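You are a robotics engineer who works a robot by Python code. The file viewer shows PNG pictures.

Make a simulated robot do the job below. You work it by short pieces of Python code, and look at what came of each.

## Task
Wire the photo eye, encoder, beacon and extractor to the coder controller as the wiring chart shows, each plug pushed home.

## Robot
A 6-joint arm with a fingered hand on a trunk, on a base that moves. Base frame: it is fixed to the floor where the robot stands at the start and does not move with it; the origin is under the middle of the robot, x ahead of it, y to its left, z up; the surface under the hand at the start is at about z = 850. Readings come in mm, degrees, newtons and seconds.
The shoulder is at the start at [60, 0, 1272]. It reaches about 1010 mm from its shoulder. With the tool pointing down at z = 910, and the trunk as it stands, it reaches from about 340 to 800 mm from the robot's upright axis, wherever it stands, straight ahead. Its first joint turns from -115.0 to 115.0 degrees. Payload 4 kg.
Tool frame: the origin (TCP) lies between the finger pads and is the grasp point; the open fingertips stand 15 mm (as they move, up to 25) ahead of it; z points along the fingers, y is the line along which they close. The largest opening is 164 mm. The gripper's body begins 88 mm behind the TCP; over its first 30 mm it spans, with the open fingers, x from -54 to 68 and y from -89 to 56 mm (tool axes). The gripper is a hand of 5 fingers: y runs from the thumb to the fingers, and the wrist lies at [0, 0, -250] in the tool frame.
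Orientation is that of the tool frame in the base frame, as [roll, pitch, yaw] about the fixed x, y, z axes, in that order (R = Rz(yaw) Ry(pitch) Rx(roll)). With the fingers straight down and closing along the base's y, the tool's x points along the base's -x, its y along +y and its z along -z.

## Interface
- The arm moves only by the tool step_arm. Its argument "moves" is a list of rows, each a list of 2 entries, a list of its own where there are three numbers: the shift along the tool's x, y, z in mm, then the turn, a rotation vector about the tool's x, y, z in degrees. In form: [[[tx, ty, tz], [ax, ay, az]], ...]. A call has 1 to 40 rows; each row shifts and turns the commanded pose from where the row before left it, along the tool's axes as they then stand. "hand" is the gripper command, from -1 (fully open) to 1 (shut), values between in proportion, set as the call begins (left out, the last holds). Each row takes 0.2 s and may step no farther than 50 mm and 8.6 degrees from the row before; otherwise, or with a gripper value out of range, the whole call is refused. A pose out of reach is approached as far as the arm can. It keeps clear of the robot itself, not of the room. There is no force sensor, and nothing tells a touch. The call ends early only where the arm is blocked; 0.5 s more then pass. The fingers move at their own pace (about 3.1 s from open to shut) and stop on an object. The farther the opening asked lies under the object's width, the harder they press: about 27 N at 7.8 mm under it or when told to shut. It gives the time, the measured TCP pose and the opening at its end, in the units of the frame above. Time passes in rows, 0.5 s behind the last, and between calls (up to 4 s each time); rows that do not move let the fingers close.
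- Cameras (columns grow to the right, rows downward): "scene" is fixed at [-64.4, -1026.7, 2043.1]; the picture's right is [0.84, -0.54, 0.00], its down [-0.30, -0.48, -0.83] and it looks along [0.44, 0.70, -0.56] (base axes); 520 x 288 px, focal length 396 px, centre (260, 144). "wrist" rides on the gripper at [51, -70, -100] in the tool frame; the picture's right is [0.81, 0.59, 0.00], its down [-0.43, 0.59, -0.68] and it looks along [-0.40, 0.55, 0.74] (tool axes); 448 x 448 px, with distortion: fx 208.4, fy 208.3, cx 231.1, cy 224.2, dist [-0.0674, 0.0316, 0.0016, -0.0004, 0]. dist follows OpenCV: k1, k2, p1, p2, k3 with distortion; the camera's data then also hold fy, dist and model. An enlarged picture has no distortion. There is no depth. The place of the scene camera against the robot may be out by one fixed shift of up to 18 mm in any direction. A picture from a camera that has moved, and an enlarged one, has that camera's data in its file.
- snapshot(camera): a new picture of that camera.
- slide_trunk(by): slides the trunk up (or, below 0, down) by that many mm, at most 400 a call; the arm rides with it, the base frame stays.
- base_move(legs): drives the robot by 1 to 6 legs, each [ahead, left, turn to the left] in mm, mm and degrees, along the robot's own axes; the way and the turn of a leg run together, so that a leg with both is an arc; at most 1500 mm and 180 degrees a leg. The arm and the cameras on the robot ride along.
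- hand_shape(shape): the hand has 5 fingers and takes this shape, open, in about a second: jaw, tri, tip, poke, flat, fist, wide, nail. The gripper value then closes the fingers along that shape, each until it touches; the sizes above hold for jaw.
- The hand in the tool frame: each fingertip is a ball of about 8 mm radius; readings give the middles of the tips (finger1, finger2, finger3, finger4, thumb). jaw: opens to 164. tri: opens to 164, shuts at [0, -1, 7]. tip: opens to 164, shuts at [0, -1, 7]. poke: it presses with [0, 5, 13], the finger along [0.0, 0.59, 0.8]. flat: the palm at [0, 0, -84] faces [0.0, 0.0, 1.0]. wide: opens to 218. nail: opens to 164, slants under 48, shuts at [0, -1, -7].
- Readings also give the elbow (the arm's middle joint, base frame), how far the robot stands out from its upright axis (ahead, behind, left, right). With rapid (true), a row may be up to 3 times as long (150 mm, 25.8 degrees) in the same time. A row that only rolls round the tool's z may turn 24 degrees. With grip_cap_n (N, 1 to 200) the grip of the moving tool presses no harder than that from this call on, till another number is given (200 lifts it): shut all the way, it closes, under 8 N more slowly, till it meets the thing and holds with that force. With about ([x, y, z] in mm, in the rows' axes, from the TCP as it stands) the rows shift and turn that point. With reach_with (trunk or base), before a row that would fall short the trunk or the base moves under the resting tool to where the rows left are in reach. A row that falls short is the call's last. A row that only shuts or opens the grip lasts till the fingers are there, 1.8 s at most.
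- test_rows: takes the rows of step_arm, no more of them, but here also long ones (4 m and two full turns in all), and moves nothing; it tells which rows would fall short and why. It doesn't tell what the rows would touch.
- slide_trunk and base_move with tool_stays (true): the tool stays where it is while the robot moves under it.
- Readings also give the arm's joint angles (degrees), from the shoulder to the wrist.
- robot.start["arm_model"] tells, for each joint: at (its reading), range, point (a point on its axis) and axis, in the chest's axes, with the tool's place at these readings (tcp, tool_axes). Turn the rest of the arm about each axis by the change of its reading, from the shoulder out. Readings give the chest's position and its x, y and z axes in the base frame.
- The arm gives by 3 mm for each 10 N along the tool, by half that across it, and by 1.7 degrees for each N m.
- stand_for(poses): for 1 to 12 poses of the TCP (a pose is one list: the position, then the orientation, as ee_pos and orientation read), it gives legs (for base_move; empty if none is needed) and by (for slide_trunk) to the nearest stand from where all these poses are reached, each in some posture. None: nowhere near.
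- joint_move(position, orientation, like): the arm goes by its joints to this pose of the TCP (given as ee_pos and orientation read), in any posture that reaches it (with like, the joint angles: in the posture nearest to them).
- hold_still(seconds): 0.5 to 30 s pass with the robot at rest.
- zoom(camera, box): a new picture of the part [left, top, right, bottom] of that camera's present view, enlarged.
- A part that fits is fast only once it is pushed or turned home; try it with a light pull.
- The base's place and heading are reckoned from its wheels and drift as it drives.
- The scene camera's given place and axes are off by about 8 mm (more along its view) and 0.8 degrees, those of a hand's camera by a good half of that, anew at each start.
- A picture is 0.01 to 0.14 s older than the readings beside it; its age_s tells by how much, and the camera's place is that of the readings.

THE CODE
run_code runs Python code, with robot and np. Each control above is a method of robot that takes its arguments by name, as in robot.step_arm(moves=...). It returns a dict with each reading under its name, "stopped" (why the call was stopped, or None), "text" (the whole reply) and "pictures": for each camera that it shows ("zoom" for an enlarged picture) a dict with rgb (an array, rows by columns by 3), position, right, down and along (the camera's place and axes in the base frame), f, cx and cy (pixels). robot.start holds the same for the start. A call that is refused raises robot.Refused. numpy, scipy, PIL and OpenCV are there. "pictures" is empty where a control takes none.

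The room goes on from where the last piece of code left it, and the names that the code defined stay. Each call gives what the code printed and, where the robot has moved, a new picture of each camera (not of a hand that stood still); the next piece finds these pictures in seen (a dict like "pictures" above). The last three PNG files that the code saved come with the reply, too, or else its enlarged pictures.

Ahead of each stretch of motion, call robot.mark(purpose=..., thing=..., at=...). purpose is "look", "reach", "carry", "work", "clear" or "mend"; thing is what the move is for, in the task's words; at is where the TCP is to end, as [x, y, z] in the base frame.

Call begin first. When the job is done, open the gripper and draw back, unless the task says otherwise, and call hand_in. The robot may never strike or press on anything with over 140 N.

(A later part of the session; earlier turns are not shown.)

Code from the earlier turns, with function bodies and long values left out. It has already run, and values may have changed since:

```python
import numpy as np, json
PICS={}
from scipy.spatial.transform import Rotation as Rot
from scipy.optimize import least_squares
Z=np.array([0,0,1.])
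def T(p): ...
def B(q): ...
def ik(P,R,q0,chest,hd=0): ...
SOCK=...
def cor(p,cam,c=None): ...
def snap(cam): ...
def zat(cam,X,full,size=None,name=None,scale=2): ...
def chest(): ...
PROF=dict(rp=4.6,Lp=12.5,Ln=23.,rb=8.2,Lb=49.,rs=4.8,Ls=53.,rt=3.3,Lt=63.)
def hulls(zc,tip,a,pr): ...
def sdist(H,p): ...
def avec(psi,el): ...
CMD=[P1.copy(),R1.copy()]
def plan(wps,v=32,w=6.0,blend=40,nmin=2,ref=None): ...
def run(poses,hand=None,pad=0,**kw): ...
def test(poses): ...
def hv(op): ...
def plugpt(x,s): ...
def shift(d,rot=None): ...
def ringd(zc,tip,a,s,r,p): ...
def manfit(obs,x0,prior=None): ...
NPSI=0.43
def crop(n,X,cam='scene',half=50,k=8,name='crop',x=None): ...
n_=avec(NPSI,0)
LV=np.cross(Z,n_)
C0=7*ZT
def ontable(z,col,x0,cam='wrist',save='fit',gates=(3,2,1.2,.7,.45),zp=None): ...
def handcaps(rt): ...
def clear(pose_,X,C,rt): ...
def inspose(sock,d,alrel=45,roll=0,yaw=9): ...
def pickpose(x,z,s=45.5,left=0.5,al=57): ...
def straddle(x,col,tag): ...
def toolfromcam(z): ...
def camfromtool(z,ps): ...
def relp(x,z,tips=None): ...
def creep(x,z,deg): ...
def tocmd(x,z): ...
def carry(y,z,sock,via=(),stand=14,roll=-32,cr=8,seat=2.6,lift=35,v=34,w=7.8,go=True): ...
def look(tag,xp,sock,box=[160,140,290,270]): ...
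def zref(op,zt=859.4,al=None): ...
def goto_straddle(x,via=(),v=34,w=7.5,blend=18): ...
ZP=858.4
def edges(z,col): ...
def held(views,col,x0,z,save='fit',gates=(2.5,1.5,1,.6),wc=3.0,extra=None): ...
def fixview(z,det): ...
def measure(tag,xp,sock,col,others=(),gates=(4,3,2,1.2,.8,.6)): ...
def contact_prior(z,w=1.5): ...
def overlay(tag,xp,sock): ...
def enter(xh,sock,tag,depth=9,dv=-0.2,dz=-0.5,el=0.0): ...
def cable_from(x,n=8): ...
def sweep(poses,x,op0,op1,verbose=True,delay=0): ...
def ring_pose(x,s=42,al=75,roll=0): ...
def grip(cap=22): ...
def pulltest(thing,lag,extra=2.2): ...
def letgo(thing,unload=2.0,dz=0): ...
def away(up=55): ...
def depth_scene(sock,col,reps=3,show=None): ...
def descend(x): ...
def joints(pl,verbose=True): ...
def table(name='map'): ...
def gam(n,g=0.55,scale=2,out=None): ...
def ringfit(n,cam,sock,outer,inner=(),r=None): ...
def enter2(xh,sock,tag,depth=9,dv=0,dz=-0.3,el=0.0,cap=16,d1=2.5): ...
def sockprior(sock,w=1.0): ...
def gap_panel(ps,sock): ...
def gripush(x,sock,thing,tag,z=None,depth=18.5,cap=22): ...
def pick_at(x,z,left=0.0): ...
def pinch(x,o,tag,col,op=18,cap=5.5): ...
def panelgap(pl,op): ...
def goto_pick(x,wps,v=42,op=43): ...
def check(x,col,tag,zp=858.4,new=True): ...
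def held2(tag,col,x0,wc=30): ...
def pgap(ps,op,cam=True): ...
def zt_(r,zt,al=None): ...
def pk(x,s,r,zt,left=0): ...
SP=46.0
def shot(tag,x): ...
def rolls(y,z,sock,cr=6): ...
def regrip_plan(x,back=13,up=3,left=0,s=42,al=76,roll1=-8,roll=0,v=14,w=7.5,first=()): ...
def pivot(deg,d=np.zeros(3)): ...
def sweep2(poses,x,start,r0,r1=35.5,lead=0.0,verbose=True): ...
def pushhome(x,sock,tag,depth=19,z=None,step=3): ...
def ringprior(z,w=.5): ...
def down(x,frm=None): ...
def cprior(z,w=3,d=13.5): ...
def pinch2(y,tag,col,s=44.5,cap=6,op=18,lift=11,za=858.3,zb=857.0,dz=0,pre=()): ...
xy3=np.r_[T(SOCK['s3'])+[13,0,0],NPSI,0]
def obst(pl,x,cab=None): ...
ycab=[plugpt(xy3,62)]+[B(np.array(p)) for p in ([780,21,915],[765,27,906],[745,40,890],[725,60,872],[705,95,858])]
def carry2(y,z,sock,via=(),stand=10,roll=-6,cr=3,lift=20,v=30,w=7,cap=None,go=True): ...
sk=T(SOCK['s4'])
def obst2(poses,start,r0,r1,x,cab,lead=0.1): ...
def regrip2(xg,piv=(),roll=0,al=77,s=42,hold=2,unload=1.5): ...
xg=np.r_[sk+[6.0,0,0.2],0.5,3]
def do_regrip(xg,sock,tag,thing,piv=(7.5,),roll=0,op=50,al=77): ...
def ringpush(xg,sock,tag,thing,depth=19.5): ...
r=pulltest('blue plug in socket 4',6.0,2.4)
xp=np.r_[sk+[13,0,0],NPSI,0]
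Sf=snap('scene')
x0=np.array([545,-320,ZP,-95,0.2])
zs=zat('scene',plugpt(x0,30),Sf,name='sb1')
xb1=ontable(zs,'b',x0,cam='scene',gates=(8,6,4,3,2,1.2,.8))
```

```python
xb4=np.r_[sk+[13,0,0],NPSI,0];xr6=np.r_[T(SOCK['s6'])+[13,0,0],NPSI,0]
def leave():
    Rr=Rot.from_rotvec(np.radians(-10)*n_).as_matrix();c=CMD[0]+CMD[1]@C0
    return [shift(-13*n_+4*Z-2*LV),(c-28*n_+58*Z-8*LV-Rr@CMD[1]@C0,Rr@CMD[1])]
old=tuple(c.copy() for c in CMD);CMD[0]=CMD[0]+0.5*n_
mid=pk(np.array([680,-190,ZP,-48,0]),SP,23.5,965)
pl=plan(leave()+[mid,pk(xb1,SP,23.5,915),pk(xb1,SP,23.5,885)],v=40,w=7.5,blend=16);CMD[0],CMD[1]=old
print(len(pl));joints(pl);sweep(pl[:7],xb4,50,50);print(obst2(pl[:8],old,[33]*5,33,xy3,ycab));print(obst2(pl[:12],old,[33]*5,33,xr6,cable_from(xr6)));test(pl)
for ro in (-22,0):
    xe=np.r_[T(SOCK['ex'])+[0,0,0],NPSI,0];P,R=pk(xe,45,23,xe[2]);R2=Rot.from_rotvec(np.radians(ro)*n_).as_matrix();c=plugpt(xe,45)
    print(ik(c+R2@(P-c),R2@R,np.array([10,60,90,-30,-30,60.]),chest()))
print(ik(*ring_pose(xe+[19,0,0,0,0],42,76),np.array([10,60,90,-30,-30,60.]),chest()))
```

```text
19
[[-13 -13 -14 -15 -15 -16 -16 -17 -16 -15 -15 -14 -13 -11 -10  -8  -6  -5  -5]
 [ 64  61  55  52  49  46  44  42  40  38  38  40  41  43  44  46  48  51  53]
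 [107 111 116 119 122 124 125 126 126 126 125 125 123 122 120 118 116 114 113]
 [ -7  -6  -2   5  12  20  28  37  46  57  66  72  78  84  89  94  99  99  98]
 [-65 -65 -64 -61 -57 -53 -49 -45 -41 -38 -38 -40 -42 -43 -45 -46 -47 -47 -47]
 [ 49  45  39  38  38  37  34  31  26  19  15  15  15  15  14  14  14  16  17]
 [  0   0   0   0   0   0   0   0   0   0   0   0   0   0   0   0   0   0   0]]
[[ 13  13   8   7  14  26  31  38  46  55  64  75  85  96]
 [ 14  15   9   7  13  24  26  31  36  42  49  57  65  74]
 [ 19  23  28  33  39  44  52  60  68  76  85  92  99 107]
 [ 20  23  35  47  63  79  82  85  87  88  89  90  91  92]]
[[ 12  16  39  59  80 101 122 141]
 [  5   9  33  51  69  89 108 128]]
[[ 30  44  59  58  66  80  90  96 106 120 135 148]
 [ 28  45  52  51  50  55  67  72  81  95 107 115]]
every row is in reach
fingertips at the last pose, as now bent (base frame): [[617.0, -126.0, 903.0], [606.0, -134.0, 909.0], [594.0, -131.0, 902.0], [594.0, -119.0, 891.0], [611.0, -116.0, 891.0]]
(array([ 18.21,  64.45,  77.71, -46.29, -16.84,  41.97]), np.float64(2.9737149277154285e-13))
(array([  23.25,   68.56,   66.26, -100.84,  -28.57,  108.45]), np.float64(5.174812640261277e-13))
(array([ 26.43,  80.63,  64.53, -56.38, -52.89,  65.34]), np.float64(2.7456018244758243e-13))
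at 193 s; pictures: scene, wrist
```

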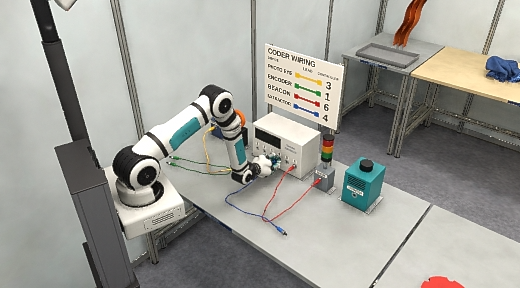

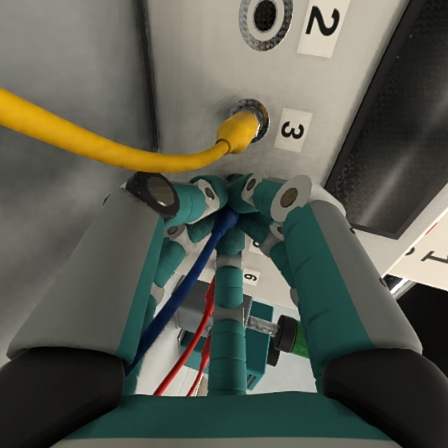

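```python
def letgo(thing,unload=1.5,op=50):
    robot.mark(purpose='clear',thing=thing,at=(CMD[0]-26*n_+55*Z).tolist())
    r=run([shift(unload*n_),shift(unload*n_),shift((unload-1)*n_)],hand=hv(op),grip_cap_n=200);print(r['fingertips'])
    if r['opening']<op-6: r=run([tuple(CMD)]);print(r['fingertips'])
    return r
letgo('blue plug in socket 4')
robot.mark(purpose='reach',thing='blue lead, second plug',at=pk(xb1,SP,23.5,865)[0].tolist())
pl=plan(leave()+[mid,pk(xb1,SP,23.5,915),pk(xb1,SP,23.5,885)],v=40,w=7.5,blend=16)
r=run(pl);E1=r
depth_scene('s4','b')
down(xb1);y,o=check(xb1,'b','85');S=snap('scene');zat('scene',plugpt(xb1,30),S,name='s85');crop('s85',plugpt(xb1,30),name='s85c');overlay('85',xb1,'ex')
```

```text
t 194.3 stopped None err [0.75 0.82 1.25] rot [0.08 0.   0.33] open 33.2 q [-13.0, 65.1, 0.0, 104.7, -7.3, -64.2, 49.9]
[[21.2, -7.1, 5.4], [13.4, 18.7, 6.0], [-14.0, 18.2, 5.7], [-23.5, -7.7, 5.3], [0.2, -24.8, 7.3]]
t 194.8 stopped None err [1.2  0.59 1.35] rot [0.08 0.   0.33] open 49.0 q [-13.0, 65.1, 0.0, 104.7, -7.4, -64.2, 49.9]
[[31.6, -9.6, 7.1], [18.9, 26.1, 6.2], [-19.4, 26.4, 7.3], [-31.3, -9.3, 6.8], [0.6, -33.5, 6.8]]
t 199.0 stopped None err [0.58 0.32 2.9 ] rot [-0.24  0.34  0.03] open 49.1 q [-4.9, 52.0, 0.0, 113.7, 98.0, -47.5, 16.4]
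s4 depth,yaw,pitch [12.22  1.54 -2.5 ] sd [0.3  0.44 0.55]
t 200.1 stopped None err [ 1.75 -0.33  1.6 ] rot [-0.24  0.34  0.13] open 41.5 q [-4.9, 55.3, 0.0, 111.7, 96.8, -47.3, 18.1]
[[26.3, -9.0, 6.7], [17.2, 23.2, 7.4], [-15.8, 22.4, 6.4], [-27.4, -8.3, 7.2], [-0.2, -30.5, 7.4]]
plug [ 540.02 -322.37  858.4   -96.61   -0.04] {} n [(326, 83)] med 0.56
f1(26.3,26.9,26.5) f2(11.4,0.7,41.2) f3(25.6,-25.6,27.2) f4(46.7,-17.1,3.5) th(48.2,18.0,1.9)
off: left -0.4, s 47.4
at 200 s; pictures: scene, wrist, s85.png, s85c.png, ov.png
```

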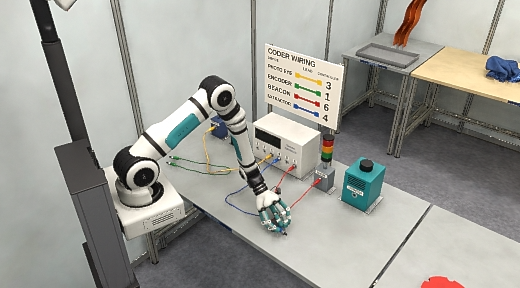

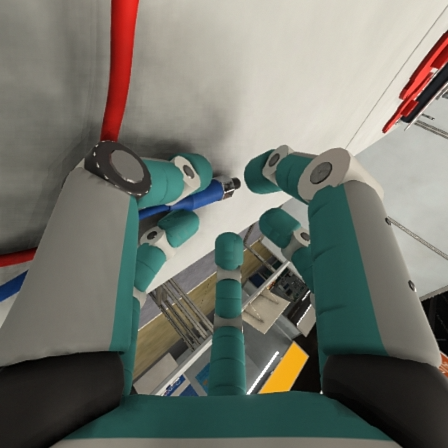

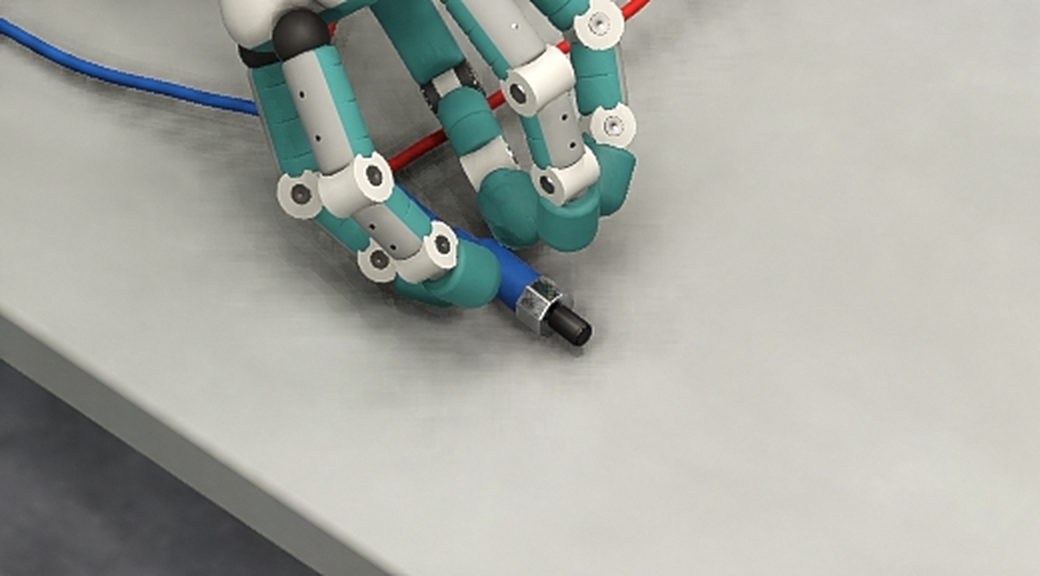

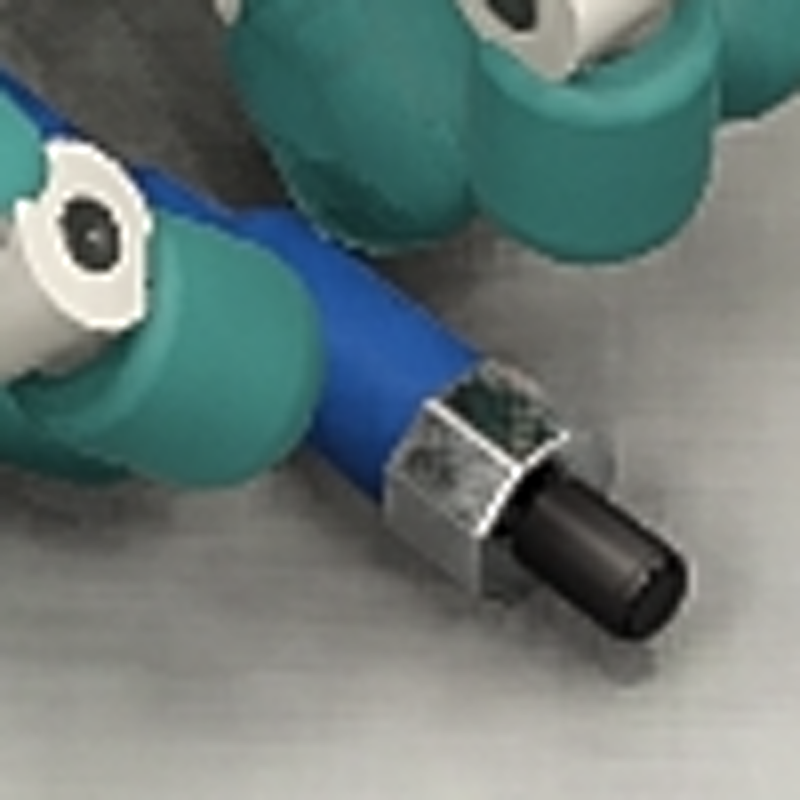

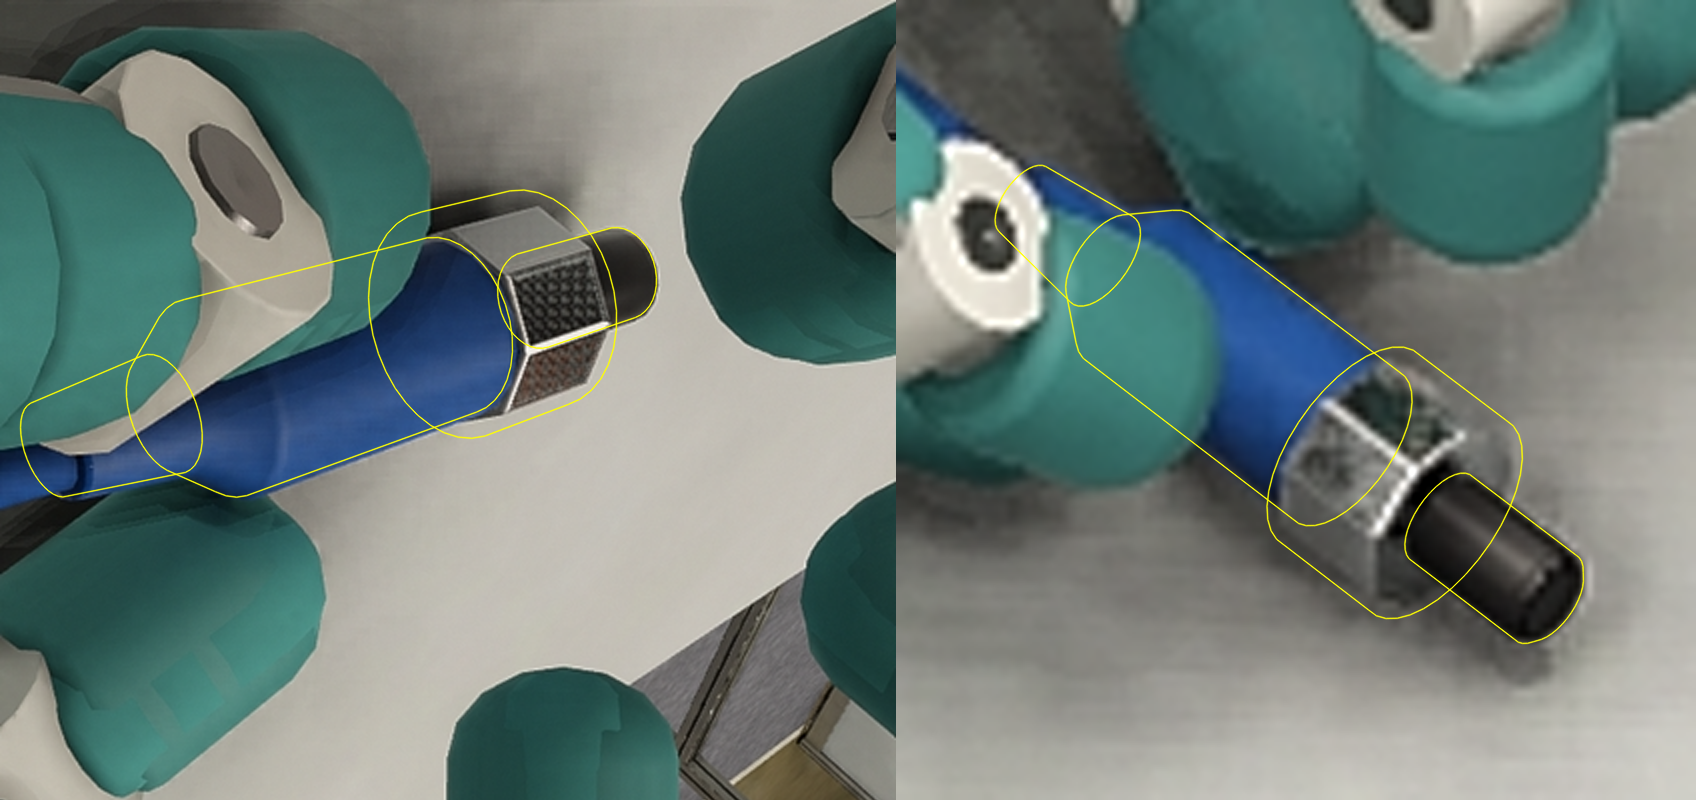

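```python
y,o=check(xb1,'b','85',zp=856.7,new=False);print(y-xb1)
y=np.r_[(y[:2]+xb1[:2]-[1.3,-0.2])/2,ZP,(y[3]+xb1[3])/2,0.2]
z=pinch2(y,'86','b',dz=1.8);gam('w86',.7)
y2=held2('86','b',y+[0,0,12,0,0],wc=10);overlay('86',y2,'ex')
```

```text
plug [ 538.03 -325.02  856.7   -95.69    0.19] {} n [(314, 86)] med 0.29
f1(28.6,29.1,28.3) f2(14.1,2.7,42.9) f3(28.8,-23.5,29.0) f4(49.8,-14.6,5.4) th(50.7,20.4,3.8)
off: left -2.9, s 50.2
[-2.45 -1.7  -1.7   0.48 -0.05]
t 201.0 stopped None err [2.22 0.31 2.9 ] rot [-0.09  0.19  0.07] open 42.1 q [-4.5, 56.2, 0.0, 111.4, 95.9, -47.1, 18.9]
[[27.3, -8.7, 7.4], [17.2, 23.2, 7.4], [-15.8, 22.4, 6.4], [-26.0, -7.3, 6.0], [-0.3, -26.3, 5.4]]
t 202.1 stopped None err [ 0.2   0.17 -0.3 ] rot [-0.18  0.22 -0.07] open 24.9 q [-4.5, 56.7, 0.0, 111.3, 95.4, -47.1, 19.5]
[[12.0, -4.1, 2.9], [6.2, 9.5, 2.6], [-7.2, 10.2, 3.6], [-18.8, 0.4, 4.4], [0.1, -19.4, 5.7]]
t 203.0 stopped None err [ 0.16 -1.38  1.7 ] rot [-0.18  0.22 -0.07] open 23.6 q [-4.4, 54.8, 0.0, 112.4, 96.2, -47.1, 18.3]
[[13.4, -4.6, 4.1], [9.2, 12.0, 4.5], [-8.7, 11.9, 3.7], [-18.7, 0.2, 6.0], [0.0, -20.1, 7.7]]
tip distance 27.7
view fix [-0.12  0.2   0.04] [0. 0. 0.] res 0
plug [ 541.48 -323.68  876.07  -96.33    4.71] {} n [(148, 65), (0, 11)] med 2.62
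f1(28.2,10.2,13.1) f2(19.8,-2.9,20.3) f3(28.1,-17.3,13.8) f4(37.9,-18.6,1.8) th(40.9,8.4,-3.3)
at 203 s; pictures: scene, wrist, s86c.png, w86g.png, ov.png
```

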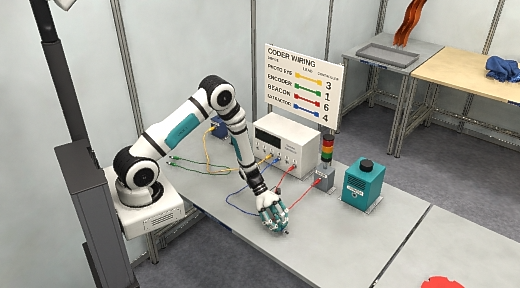

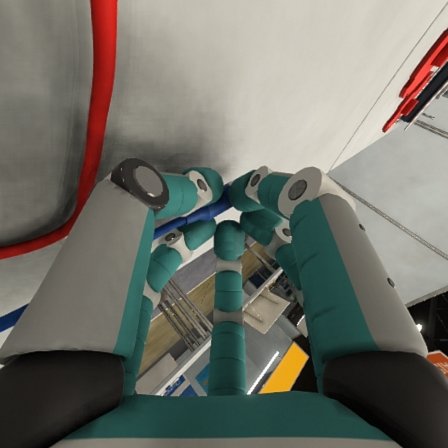

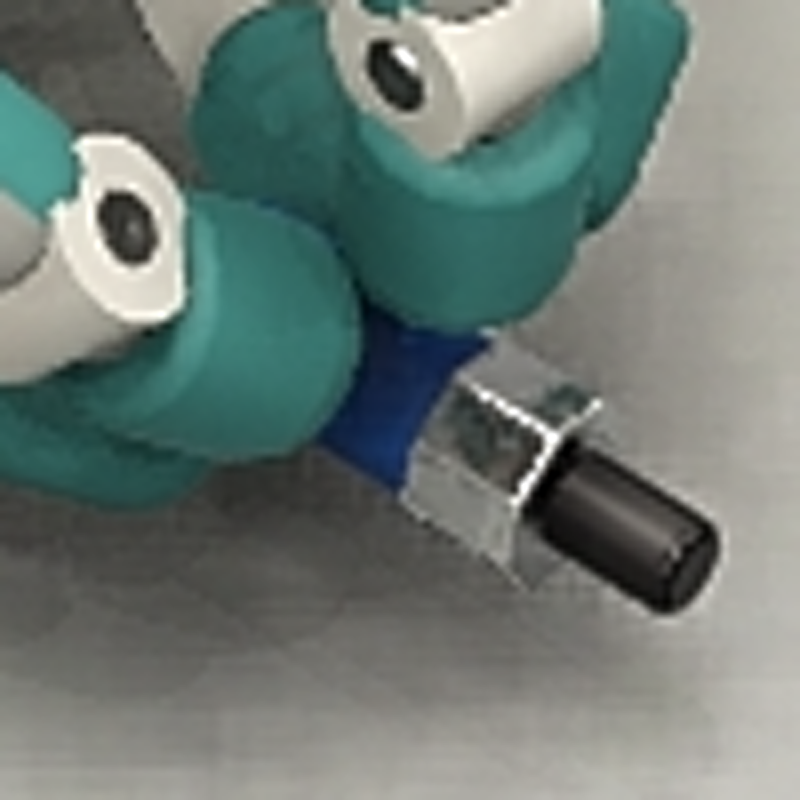

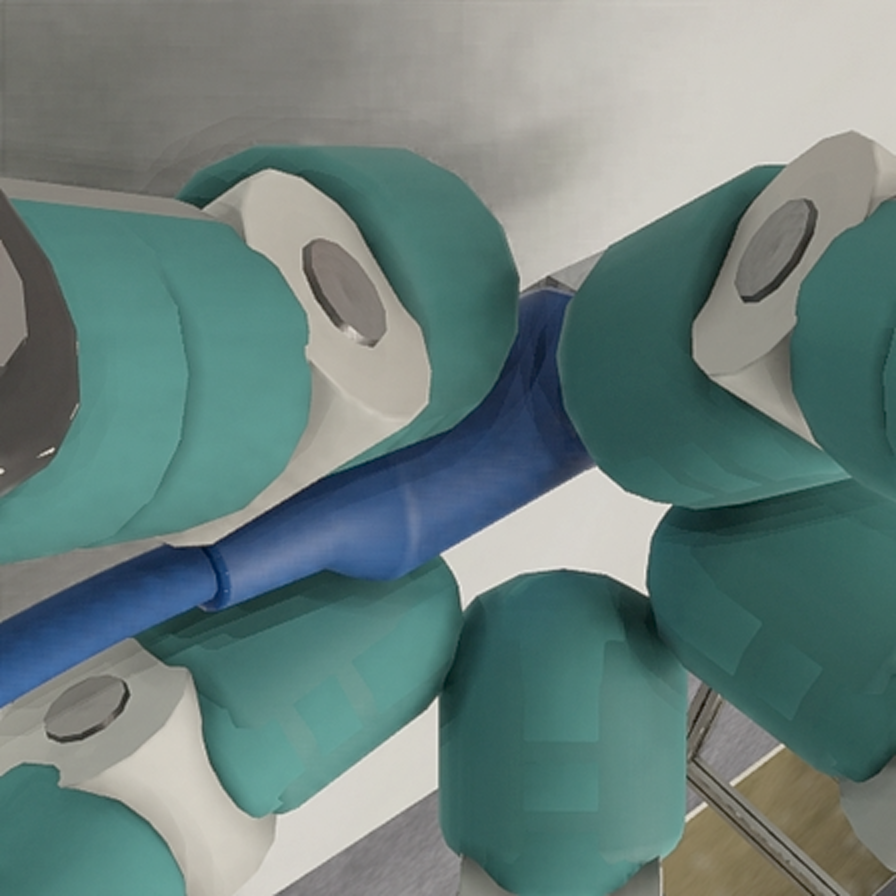

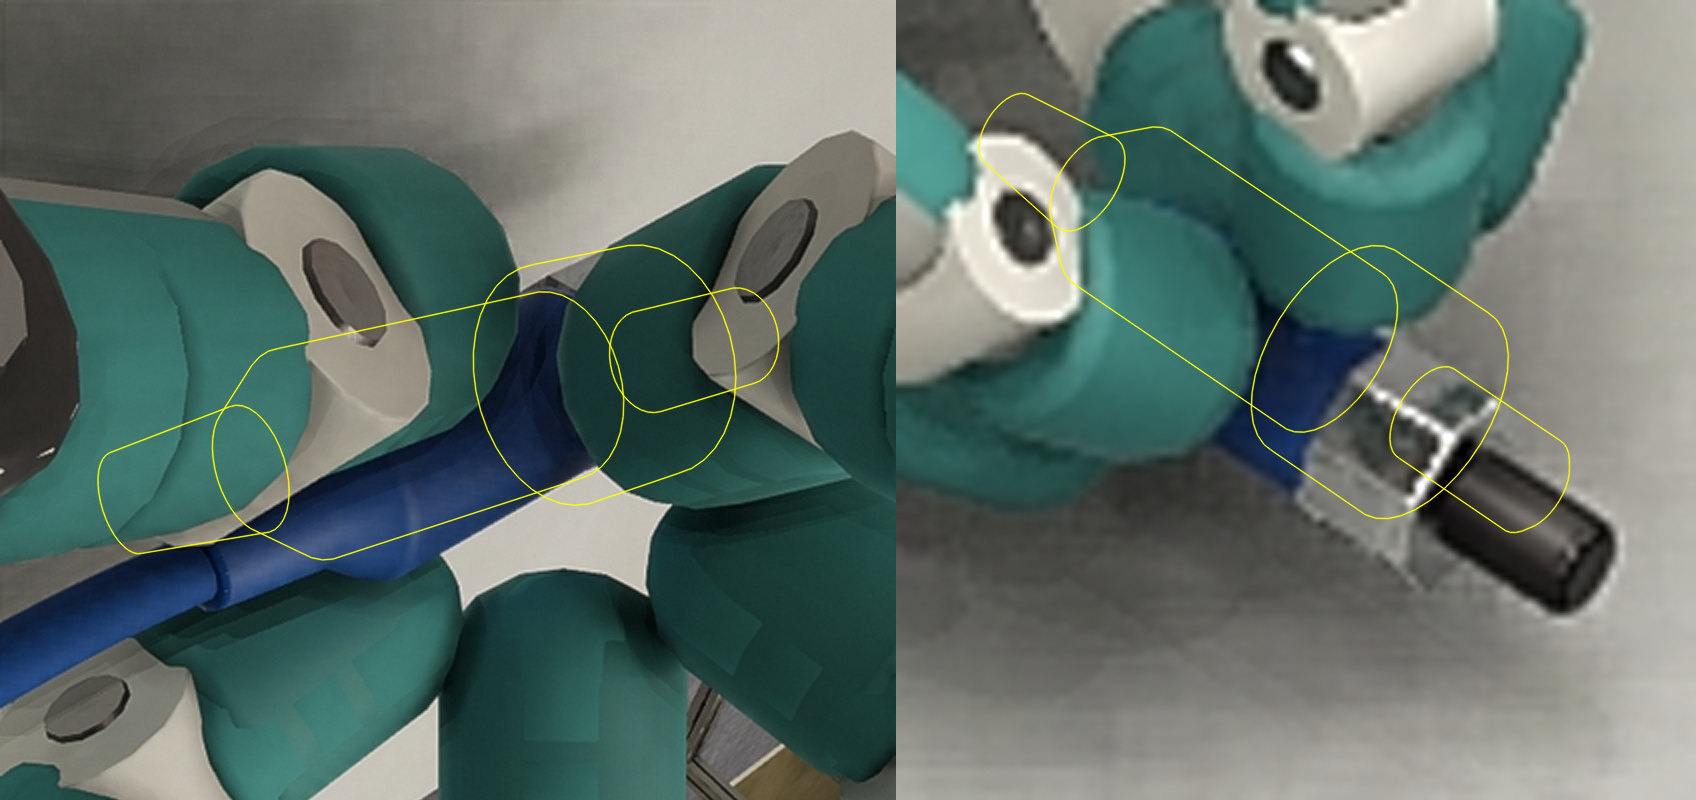

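```python
obs=[('w86f','wrist',dict(body=[(590,468),(550,490),(500,519),(450,549),(410,573),(385,580),(522,297),(548,291)],front=[(560,293),(572,298)],tail=[(218,611),(270,592),(322,571)],rear=[(213,548),(226,570),(230,595)])),
     ('s86c','scene',dict(pin=[(590,443),(650,481),(705,520),(720,550),(705,590),(670,614),(610,578),(550,541)],body=[(325,445),(360,467),(395,491)]))]
y2=manfit(obs,y+[0,0,12,3,0],prior=cprior(PICS['w86f'],1,13.7));relp(y2,PICS['w86f']);overlay('86',y2,'ex')
via=[([605,-420,890],-75,0,0),([745,-530,908],-48,0,-8),([812,-485,918],-18,0,-18),([835,-440,920],-2,0,-22)]
pl=carry2(y2,PICS['w86f'],'ex',via,roll=-23,stand=10,v=32,cr=4,go=False);joints(pl);print([round(pgap(p,16)) for p in pl]);test(pl)
rolls(y2,PICS['w86f'],'ex',4)
```

```text
plug [ 540.81 -329.35  870.77  -90.03   -1.76] rms 0.68 sd [0.24 0.29 0.21 0.52 0.38]
f1(34.1,14.0,15.0) f2(28.0,0.2,23.1) f3(37.1,-13.4,15.6) f4(45.5,-13.7,2.6) th(44.9,13.4,-2.7)
19 rows
[[ -4  -3   0   4   7   9  11  12  14  15  16  16  16  16  17  17  17  17  17]
 [ 54  52  52  53  54  55  56  58  59  61  62  62  62  62  62  62  62  63  63]
 [113 113 112 110 107 103  99  95  90  85  82  83  83  83  83  83  84  83  82]
 [ 96  95  90  84  80  77  75  73  72  72  69  59  49  38  25  10  -5 -14 -17]
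 [-47 -46 -44 -41 -38 -36 -34 -31 -28 -24 -22 -20 -18 -17 -16 -16 -17 -18 -17]
 [ 18  16  14  11   8   3  -2  -8 -14 -21 -24 -21 -17 -13  -6   3  12  17  18]
 [  0   0   0   0   0   0   0   0   0   0   0   0   0   0   0   0   0   0   0]]
[195, 192, 184, 175, 165, 151, 137, 123, 109, 97, 84, 77, 71, 64, 53, 44, 36, 28, 19]
every row is in reach
fingertips at the last pose, as now bent (base frame): [[901.0, -169.0, 929.0], [910.0, -178.0, 941.0], [905.0, -195.0, 940.0], [897.0, -202.0, 928.0], [891.0, -180.0, 914.0]]
0 [ 22.  65.  73. -94. -22. 107.] 0.0 [ -9. -10.  -5.  -3.  -0.] 26.8
-10 [ 20.  63.  78. -66. -16.  73.] 0.0 [-8. -5. -6. -5.  1.] 26.9
-16 [ 18.  63.  80. -42. -15.  46.] 0.0 [-8. -6. -8. -7.  0.] 26.9
-22 [ 17.  63.  82. -20. -17.  21.] 0.0 [-9. -9. -9. -7.  0.] 26.9
-28 [ 16.  63.  84.  -5. -21.   4.] 0.0 [-5. -6. -7. -6.  0.] 27.0
-34 [ 14.  64.  85.   5. -26.  -9.] 0.0 [-1. -2. -5. -5. -1.] 27.0
at 203 s; pictures: scene, wrist, ov.png
```

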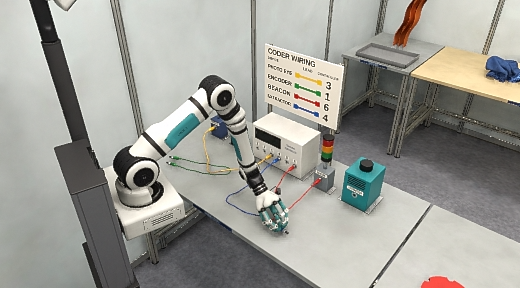

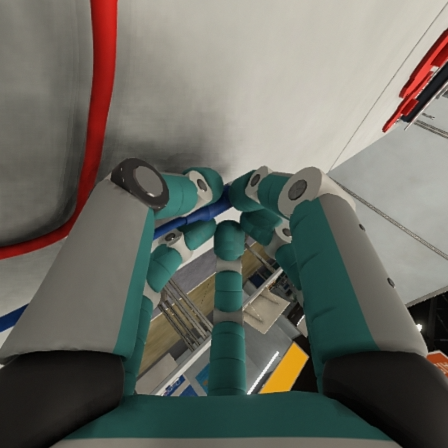

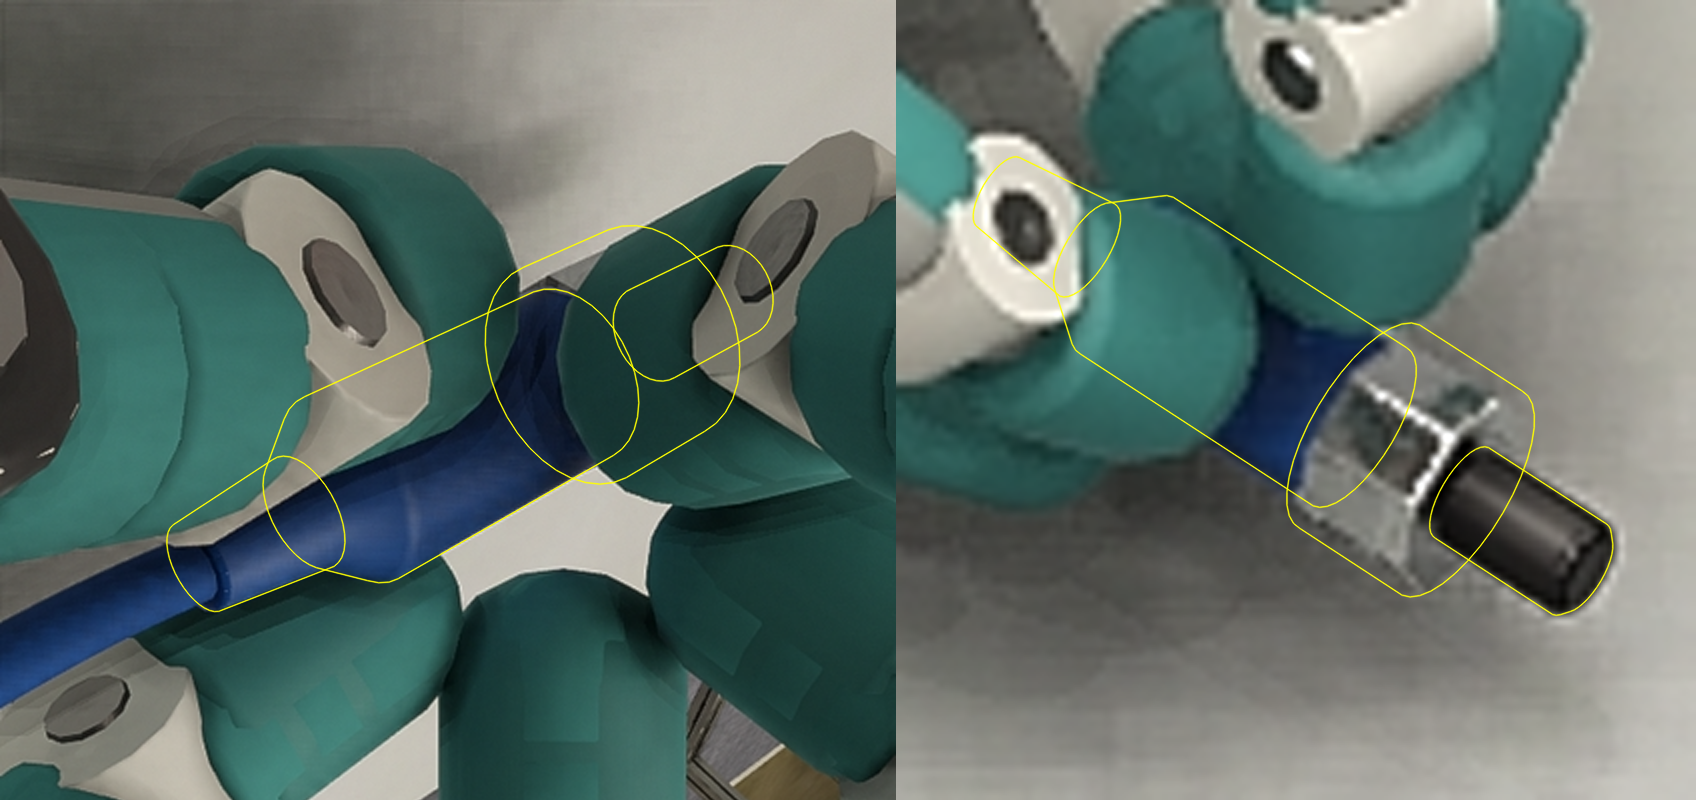

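```python
via=[([605,-420,890],-75,0,0),([745,-530,910],-48,0,-14),([812,-485,922],-18,0,-30),([835,-440,921],-2,0,-37)]
pl=carry2(y2,PICS['w86f'],'ex',via,roll=-38,stand=11,v=32,cr=3,go=False);joints(pl);test(pl)
low=min(min((P+R@a)[2],(P+R@b)[2])-r_ for P,R in pl[3:] for a,b,r_ in handcaps([15,15,15,20,20])+[(np.array([51,-70,-100.]),np.array([51,-70,-125.]),25)]);print('lowest',low)
robot.mark(purpose='carry',thing='blue lead, plug for the extractor',at=pl[-1][0].tolist())
xp=carry2(y2,PICS['w86f'],'ex',via,roll=-38,stand=11,v=32,cr=3)
look('87',xp,'ex');overlay('87',xp,'ex');gam('w87',.6)
```

```text
20 rows
[[ -4  -3   0   3   6   8   9  11  12  13  14  14  14  14  14  14  14  14  14  14]
 [ 54  52  53  53  54  55  57  58  60  62  63  64  64  64  64  64  64  64  64  65]
 [113 113 112 110 107 104 100  95  90  85  82  82  83  83  83  84  85  86  86  85]
 [ 96  95  89  84  79  77  76  75  74  75  73  66  59  51  43  35  25  15  10   8]
 [-47 -46 -44 -42 -40 -38 -36 -35 -32 -30 -28 -27 -27 -27 -27 -27 -28 -30 -31 -30]
 [ 18  16  14  12  10   4  -2  -9 -16 -24 -29 -29 -27 -26 -25 -23 -19 -15 -14 -13]
 [  0   0   0   0   0   0   0   0   0   0   0   0   0   0   0   0   0   0   0   0]]
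every row is in reach
fingertips at the last pose, as now bent (base frame): [[899.0, -168.0, 924.0], [907.0, -173.0, 938.0], [902.0, -190.0, 941.0], [895.0, -200.0, 931.0], [890.0, -182.0, 911.0]]
lowest 879.391362090834
20 rows
t 207.4 stopped None err [ 0.75 -0.98  0.96] rot [-0.15 -0.03 -0.12] open 23.0 q [13.6, 64.8, 0.0, 85.3, 7.5, -30.7, -13.3]
[[13.5, -4.3, 4.1], [7.5, 11.3, 3.8], [-8.1, 12.1, 4.4], [-18.7, 0.2, 6.0], [0.0, -20.1, 7.7]]
at 207 s; pictures: scene, wrist, s87c.png, ov.png, w87g.png
```

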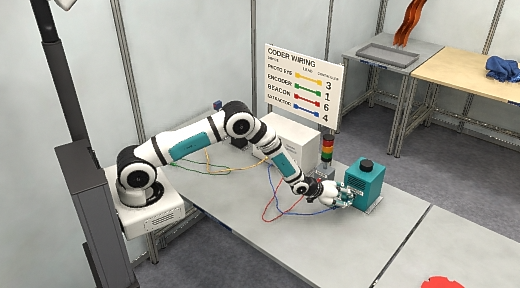

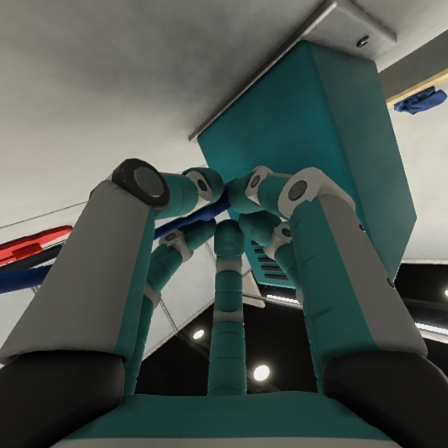

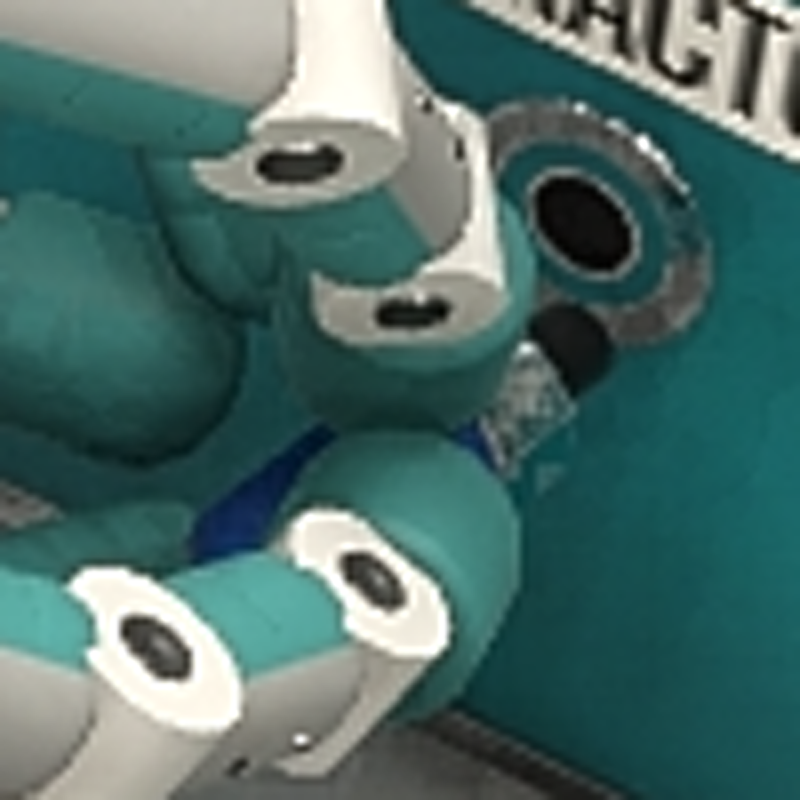

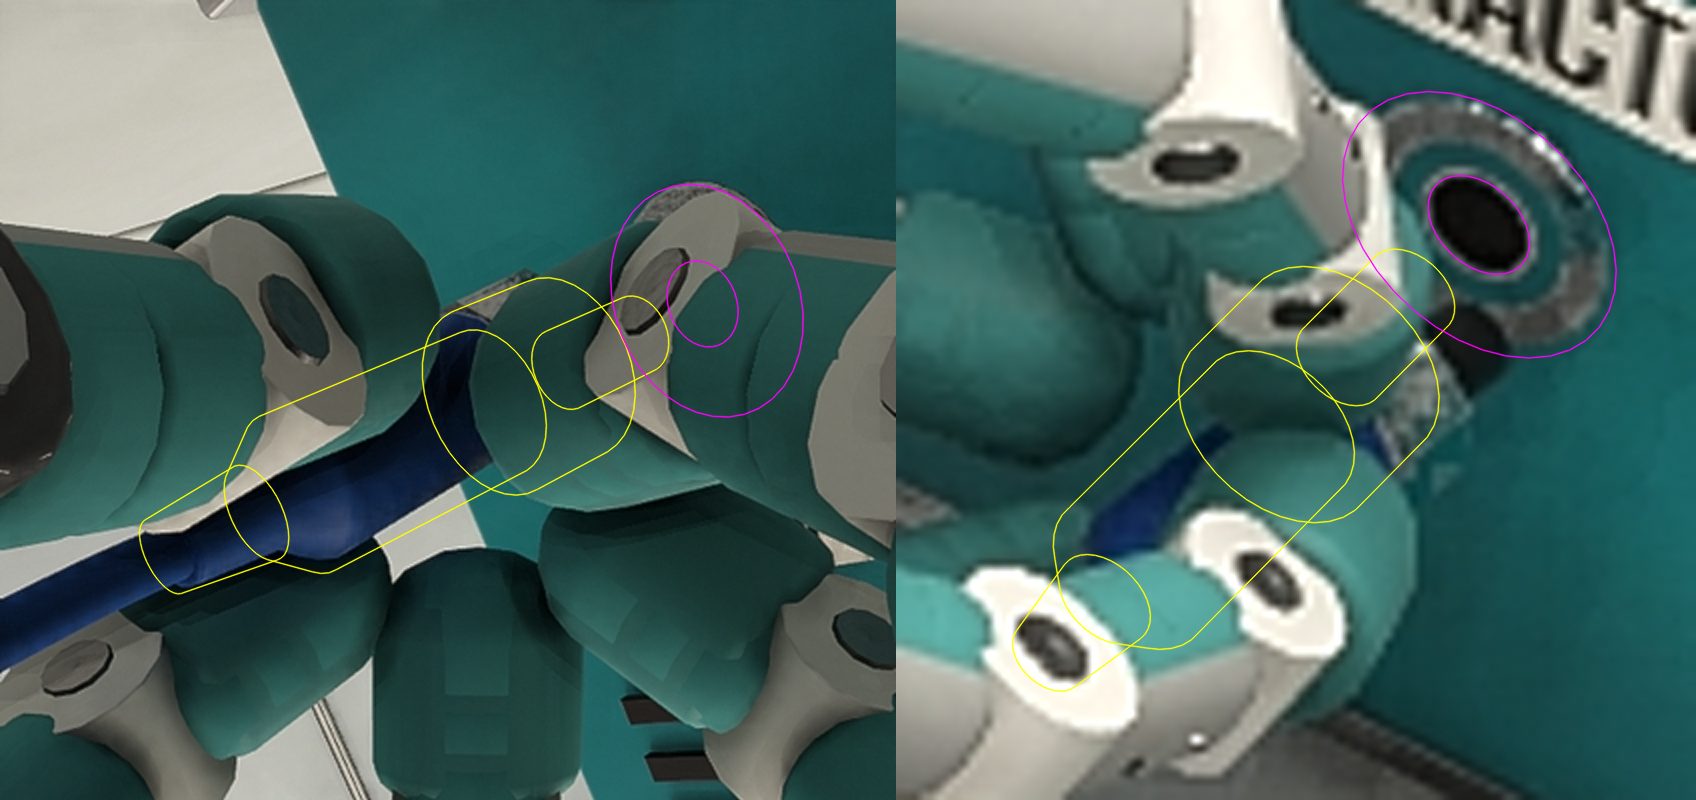

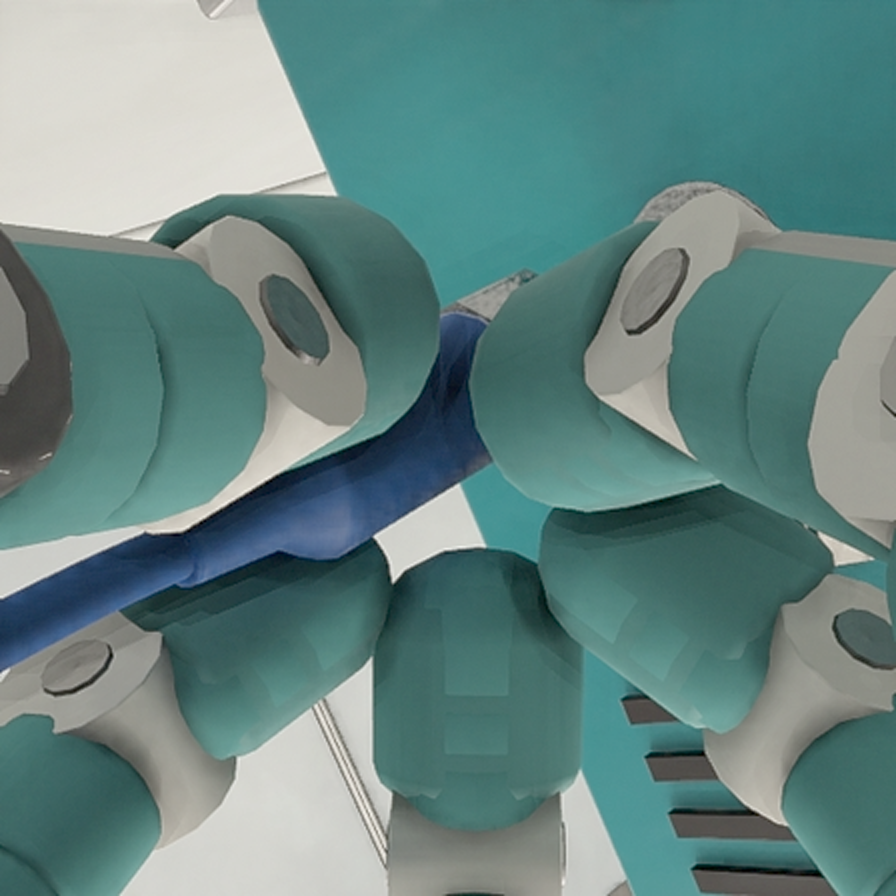

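```python
sk=T(SOCK['ex'])
ringfit('s87c','scene','ex',[(487,112),(520,97),(570,100),(620,120),(670,165),(705,225),(712,275),(697,322),(660,346),(625,348)],[(505,160),(545,140),(595,147),(640,182),(668,235),(668,280),(645,305)])
uv=ringfit('w87','wrist','ex',[(636,222),(648,202),(670,187),(698,181),(725,187),(752,205),(775,228)],r=(12.5,))
PICS['w87f']=fixview(PICS['w87'],{'ex':(PICS['w87'],uv)})
obs=[('w87f','wrist',dict(body=[(488,465),(450,486),(400,515),(360,543),(335,559),(315,559),(442,317),(462,313)],front=[(475,315),(487,322)],tail=[(190,588),(235,570),(278,553)],rear=[(187,540),(195,560),(193,580)])),
     ('s87c','scene',dict(pin=[(532,325),(550,307),(575,304),(600,322),(615,355),(603,378),(580,394)],front=[(478,425),(490,452)],body=[(197,518),(230,490),(280,452),(312,428)]))]
xh=manfit(obs,xp+[0,-4,-2,-3,-2]);print(xh[:3]-sk);overlay('87',xh,'ex');relp(xh,PICS['w87f'])
```

```text
s87c ring off [-0.09  0.28] r [12.79  8.67] rms 0.13
w87 ring off [ 1.29 -0.85] r [12.47  8.5 ] rms 0.14
view fix [-0.35 -0.54  0.71] [-0.01 -0.03 -0.1 ] res 0.26505649690458977
plug [ 848.87 -439.44  917.09   -2.58   -3.63] rms 1.28 sd [0.23 0.34 0.22 0.56 0.27]
[-10.38  -5.05  -3.1 ]
f1(35.6,23.0,3.7) f2(31.8,15.9,18.4) f3(38.2,1.8,20.5) f4(47.1,-6.8,10.4) th(46.1,11.4,-10.5)
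at 207 s; pictures: ov.png
```

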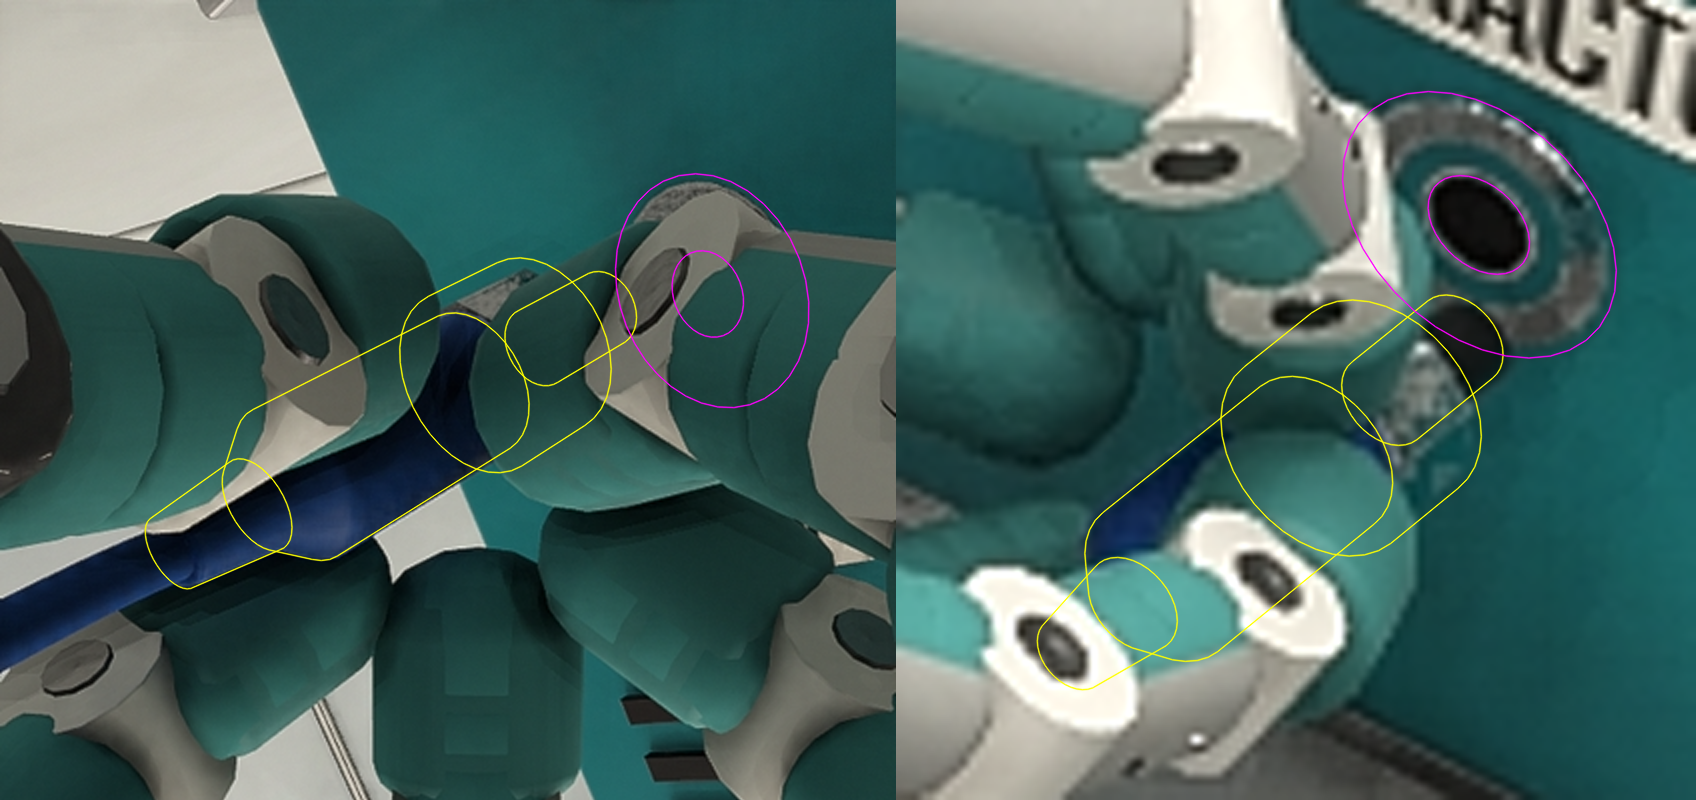

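```python
def fit_t(obs,x0,tag,sock,d=13.7,extra=None):
    z0=dict(PICS['w'+tag+'f']);rd=SOCK[sock]-cor(z0,'wrist')['position'];rd/=np.linalg.norm(rd);best=None
    for t in np.arange(-3,4.1,.5):
        q=dict(z0);q['position']=z0['position']+t*rd;PICS['w'+tag+'f']=q;cp=cprior(q,1.5,d)
        def f(x):
            tip,a=B(x[:3]),avec(x[3],x[4]);res=[]
            for n,cam,dd in obs:
                zc=cor(PICS[n],cam);H=hulls(zc,tip,a,PROF);mm=((tip-30*a-zc['position'])@zc['along'])/zc['f'];w=mm/(.15 if cam=='wrist' else .35)
                for k,p in dd.items():
                    p=np.array(p,float)/2
                    res.append(w*(sdist(H[k],p) if k in H else ringd(zc,tip,a,*{'rear':(PROF['Lt'],PROF['rt']),'front':(PROF['Ln'],PROF['rb'])}[k],p)))
            return np.concatenate(res+[cp(x),[t/1.2]]+([extra(x)] if extra else []))
        s=least_squares(f,x0,loss='soft_l1')
        if best is None or s.cost<best[0]: best=(s.cost,t,s.x,q,np.sqrt(np.mean(s.fun**2)))
    PICS['w'+tag+'f']=best[3];print('t',best[1],'rms',round(best[4],2),'offset',(best[2]-np.r_[T(SOCK[sock]),0,0]).round(2));relp(best[2],best[3]);return best[2]
xh=fit_t(obs,xh,'87','ex');overlay('87',xh,'ex')
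```

```text
t 2.0 rms 1.22 offset [-10.11  -5.55  -3.09  -3.76  -3.48]
f1(34.8,21.5,3.9) f2(30.7,14.6,18.6) f3(36.9,0.4,20.8) f4(45.7,-8.4,10.7) th(45.1,9.7,-10.2)
at 207 s; pictures: ov.png
```

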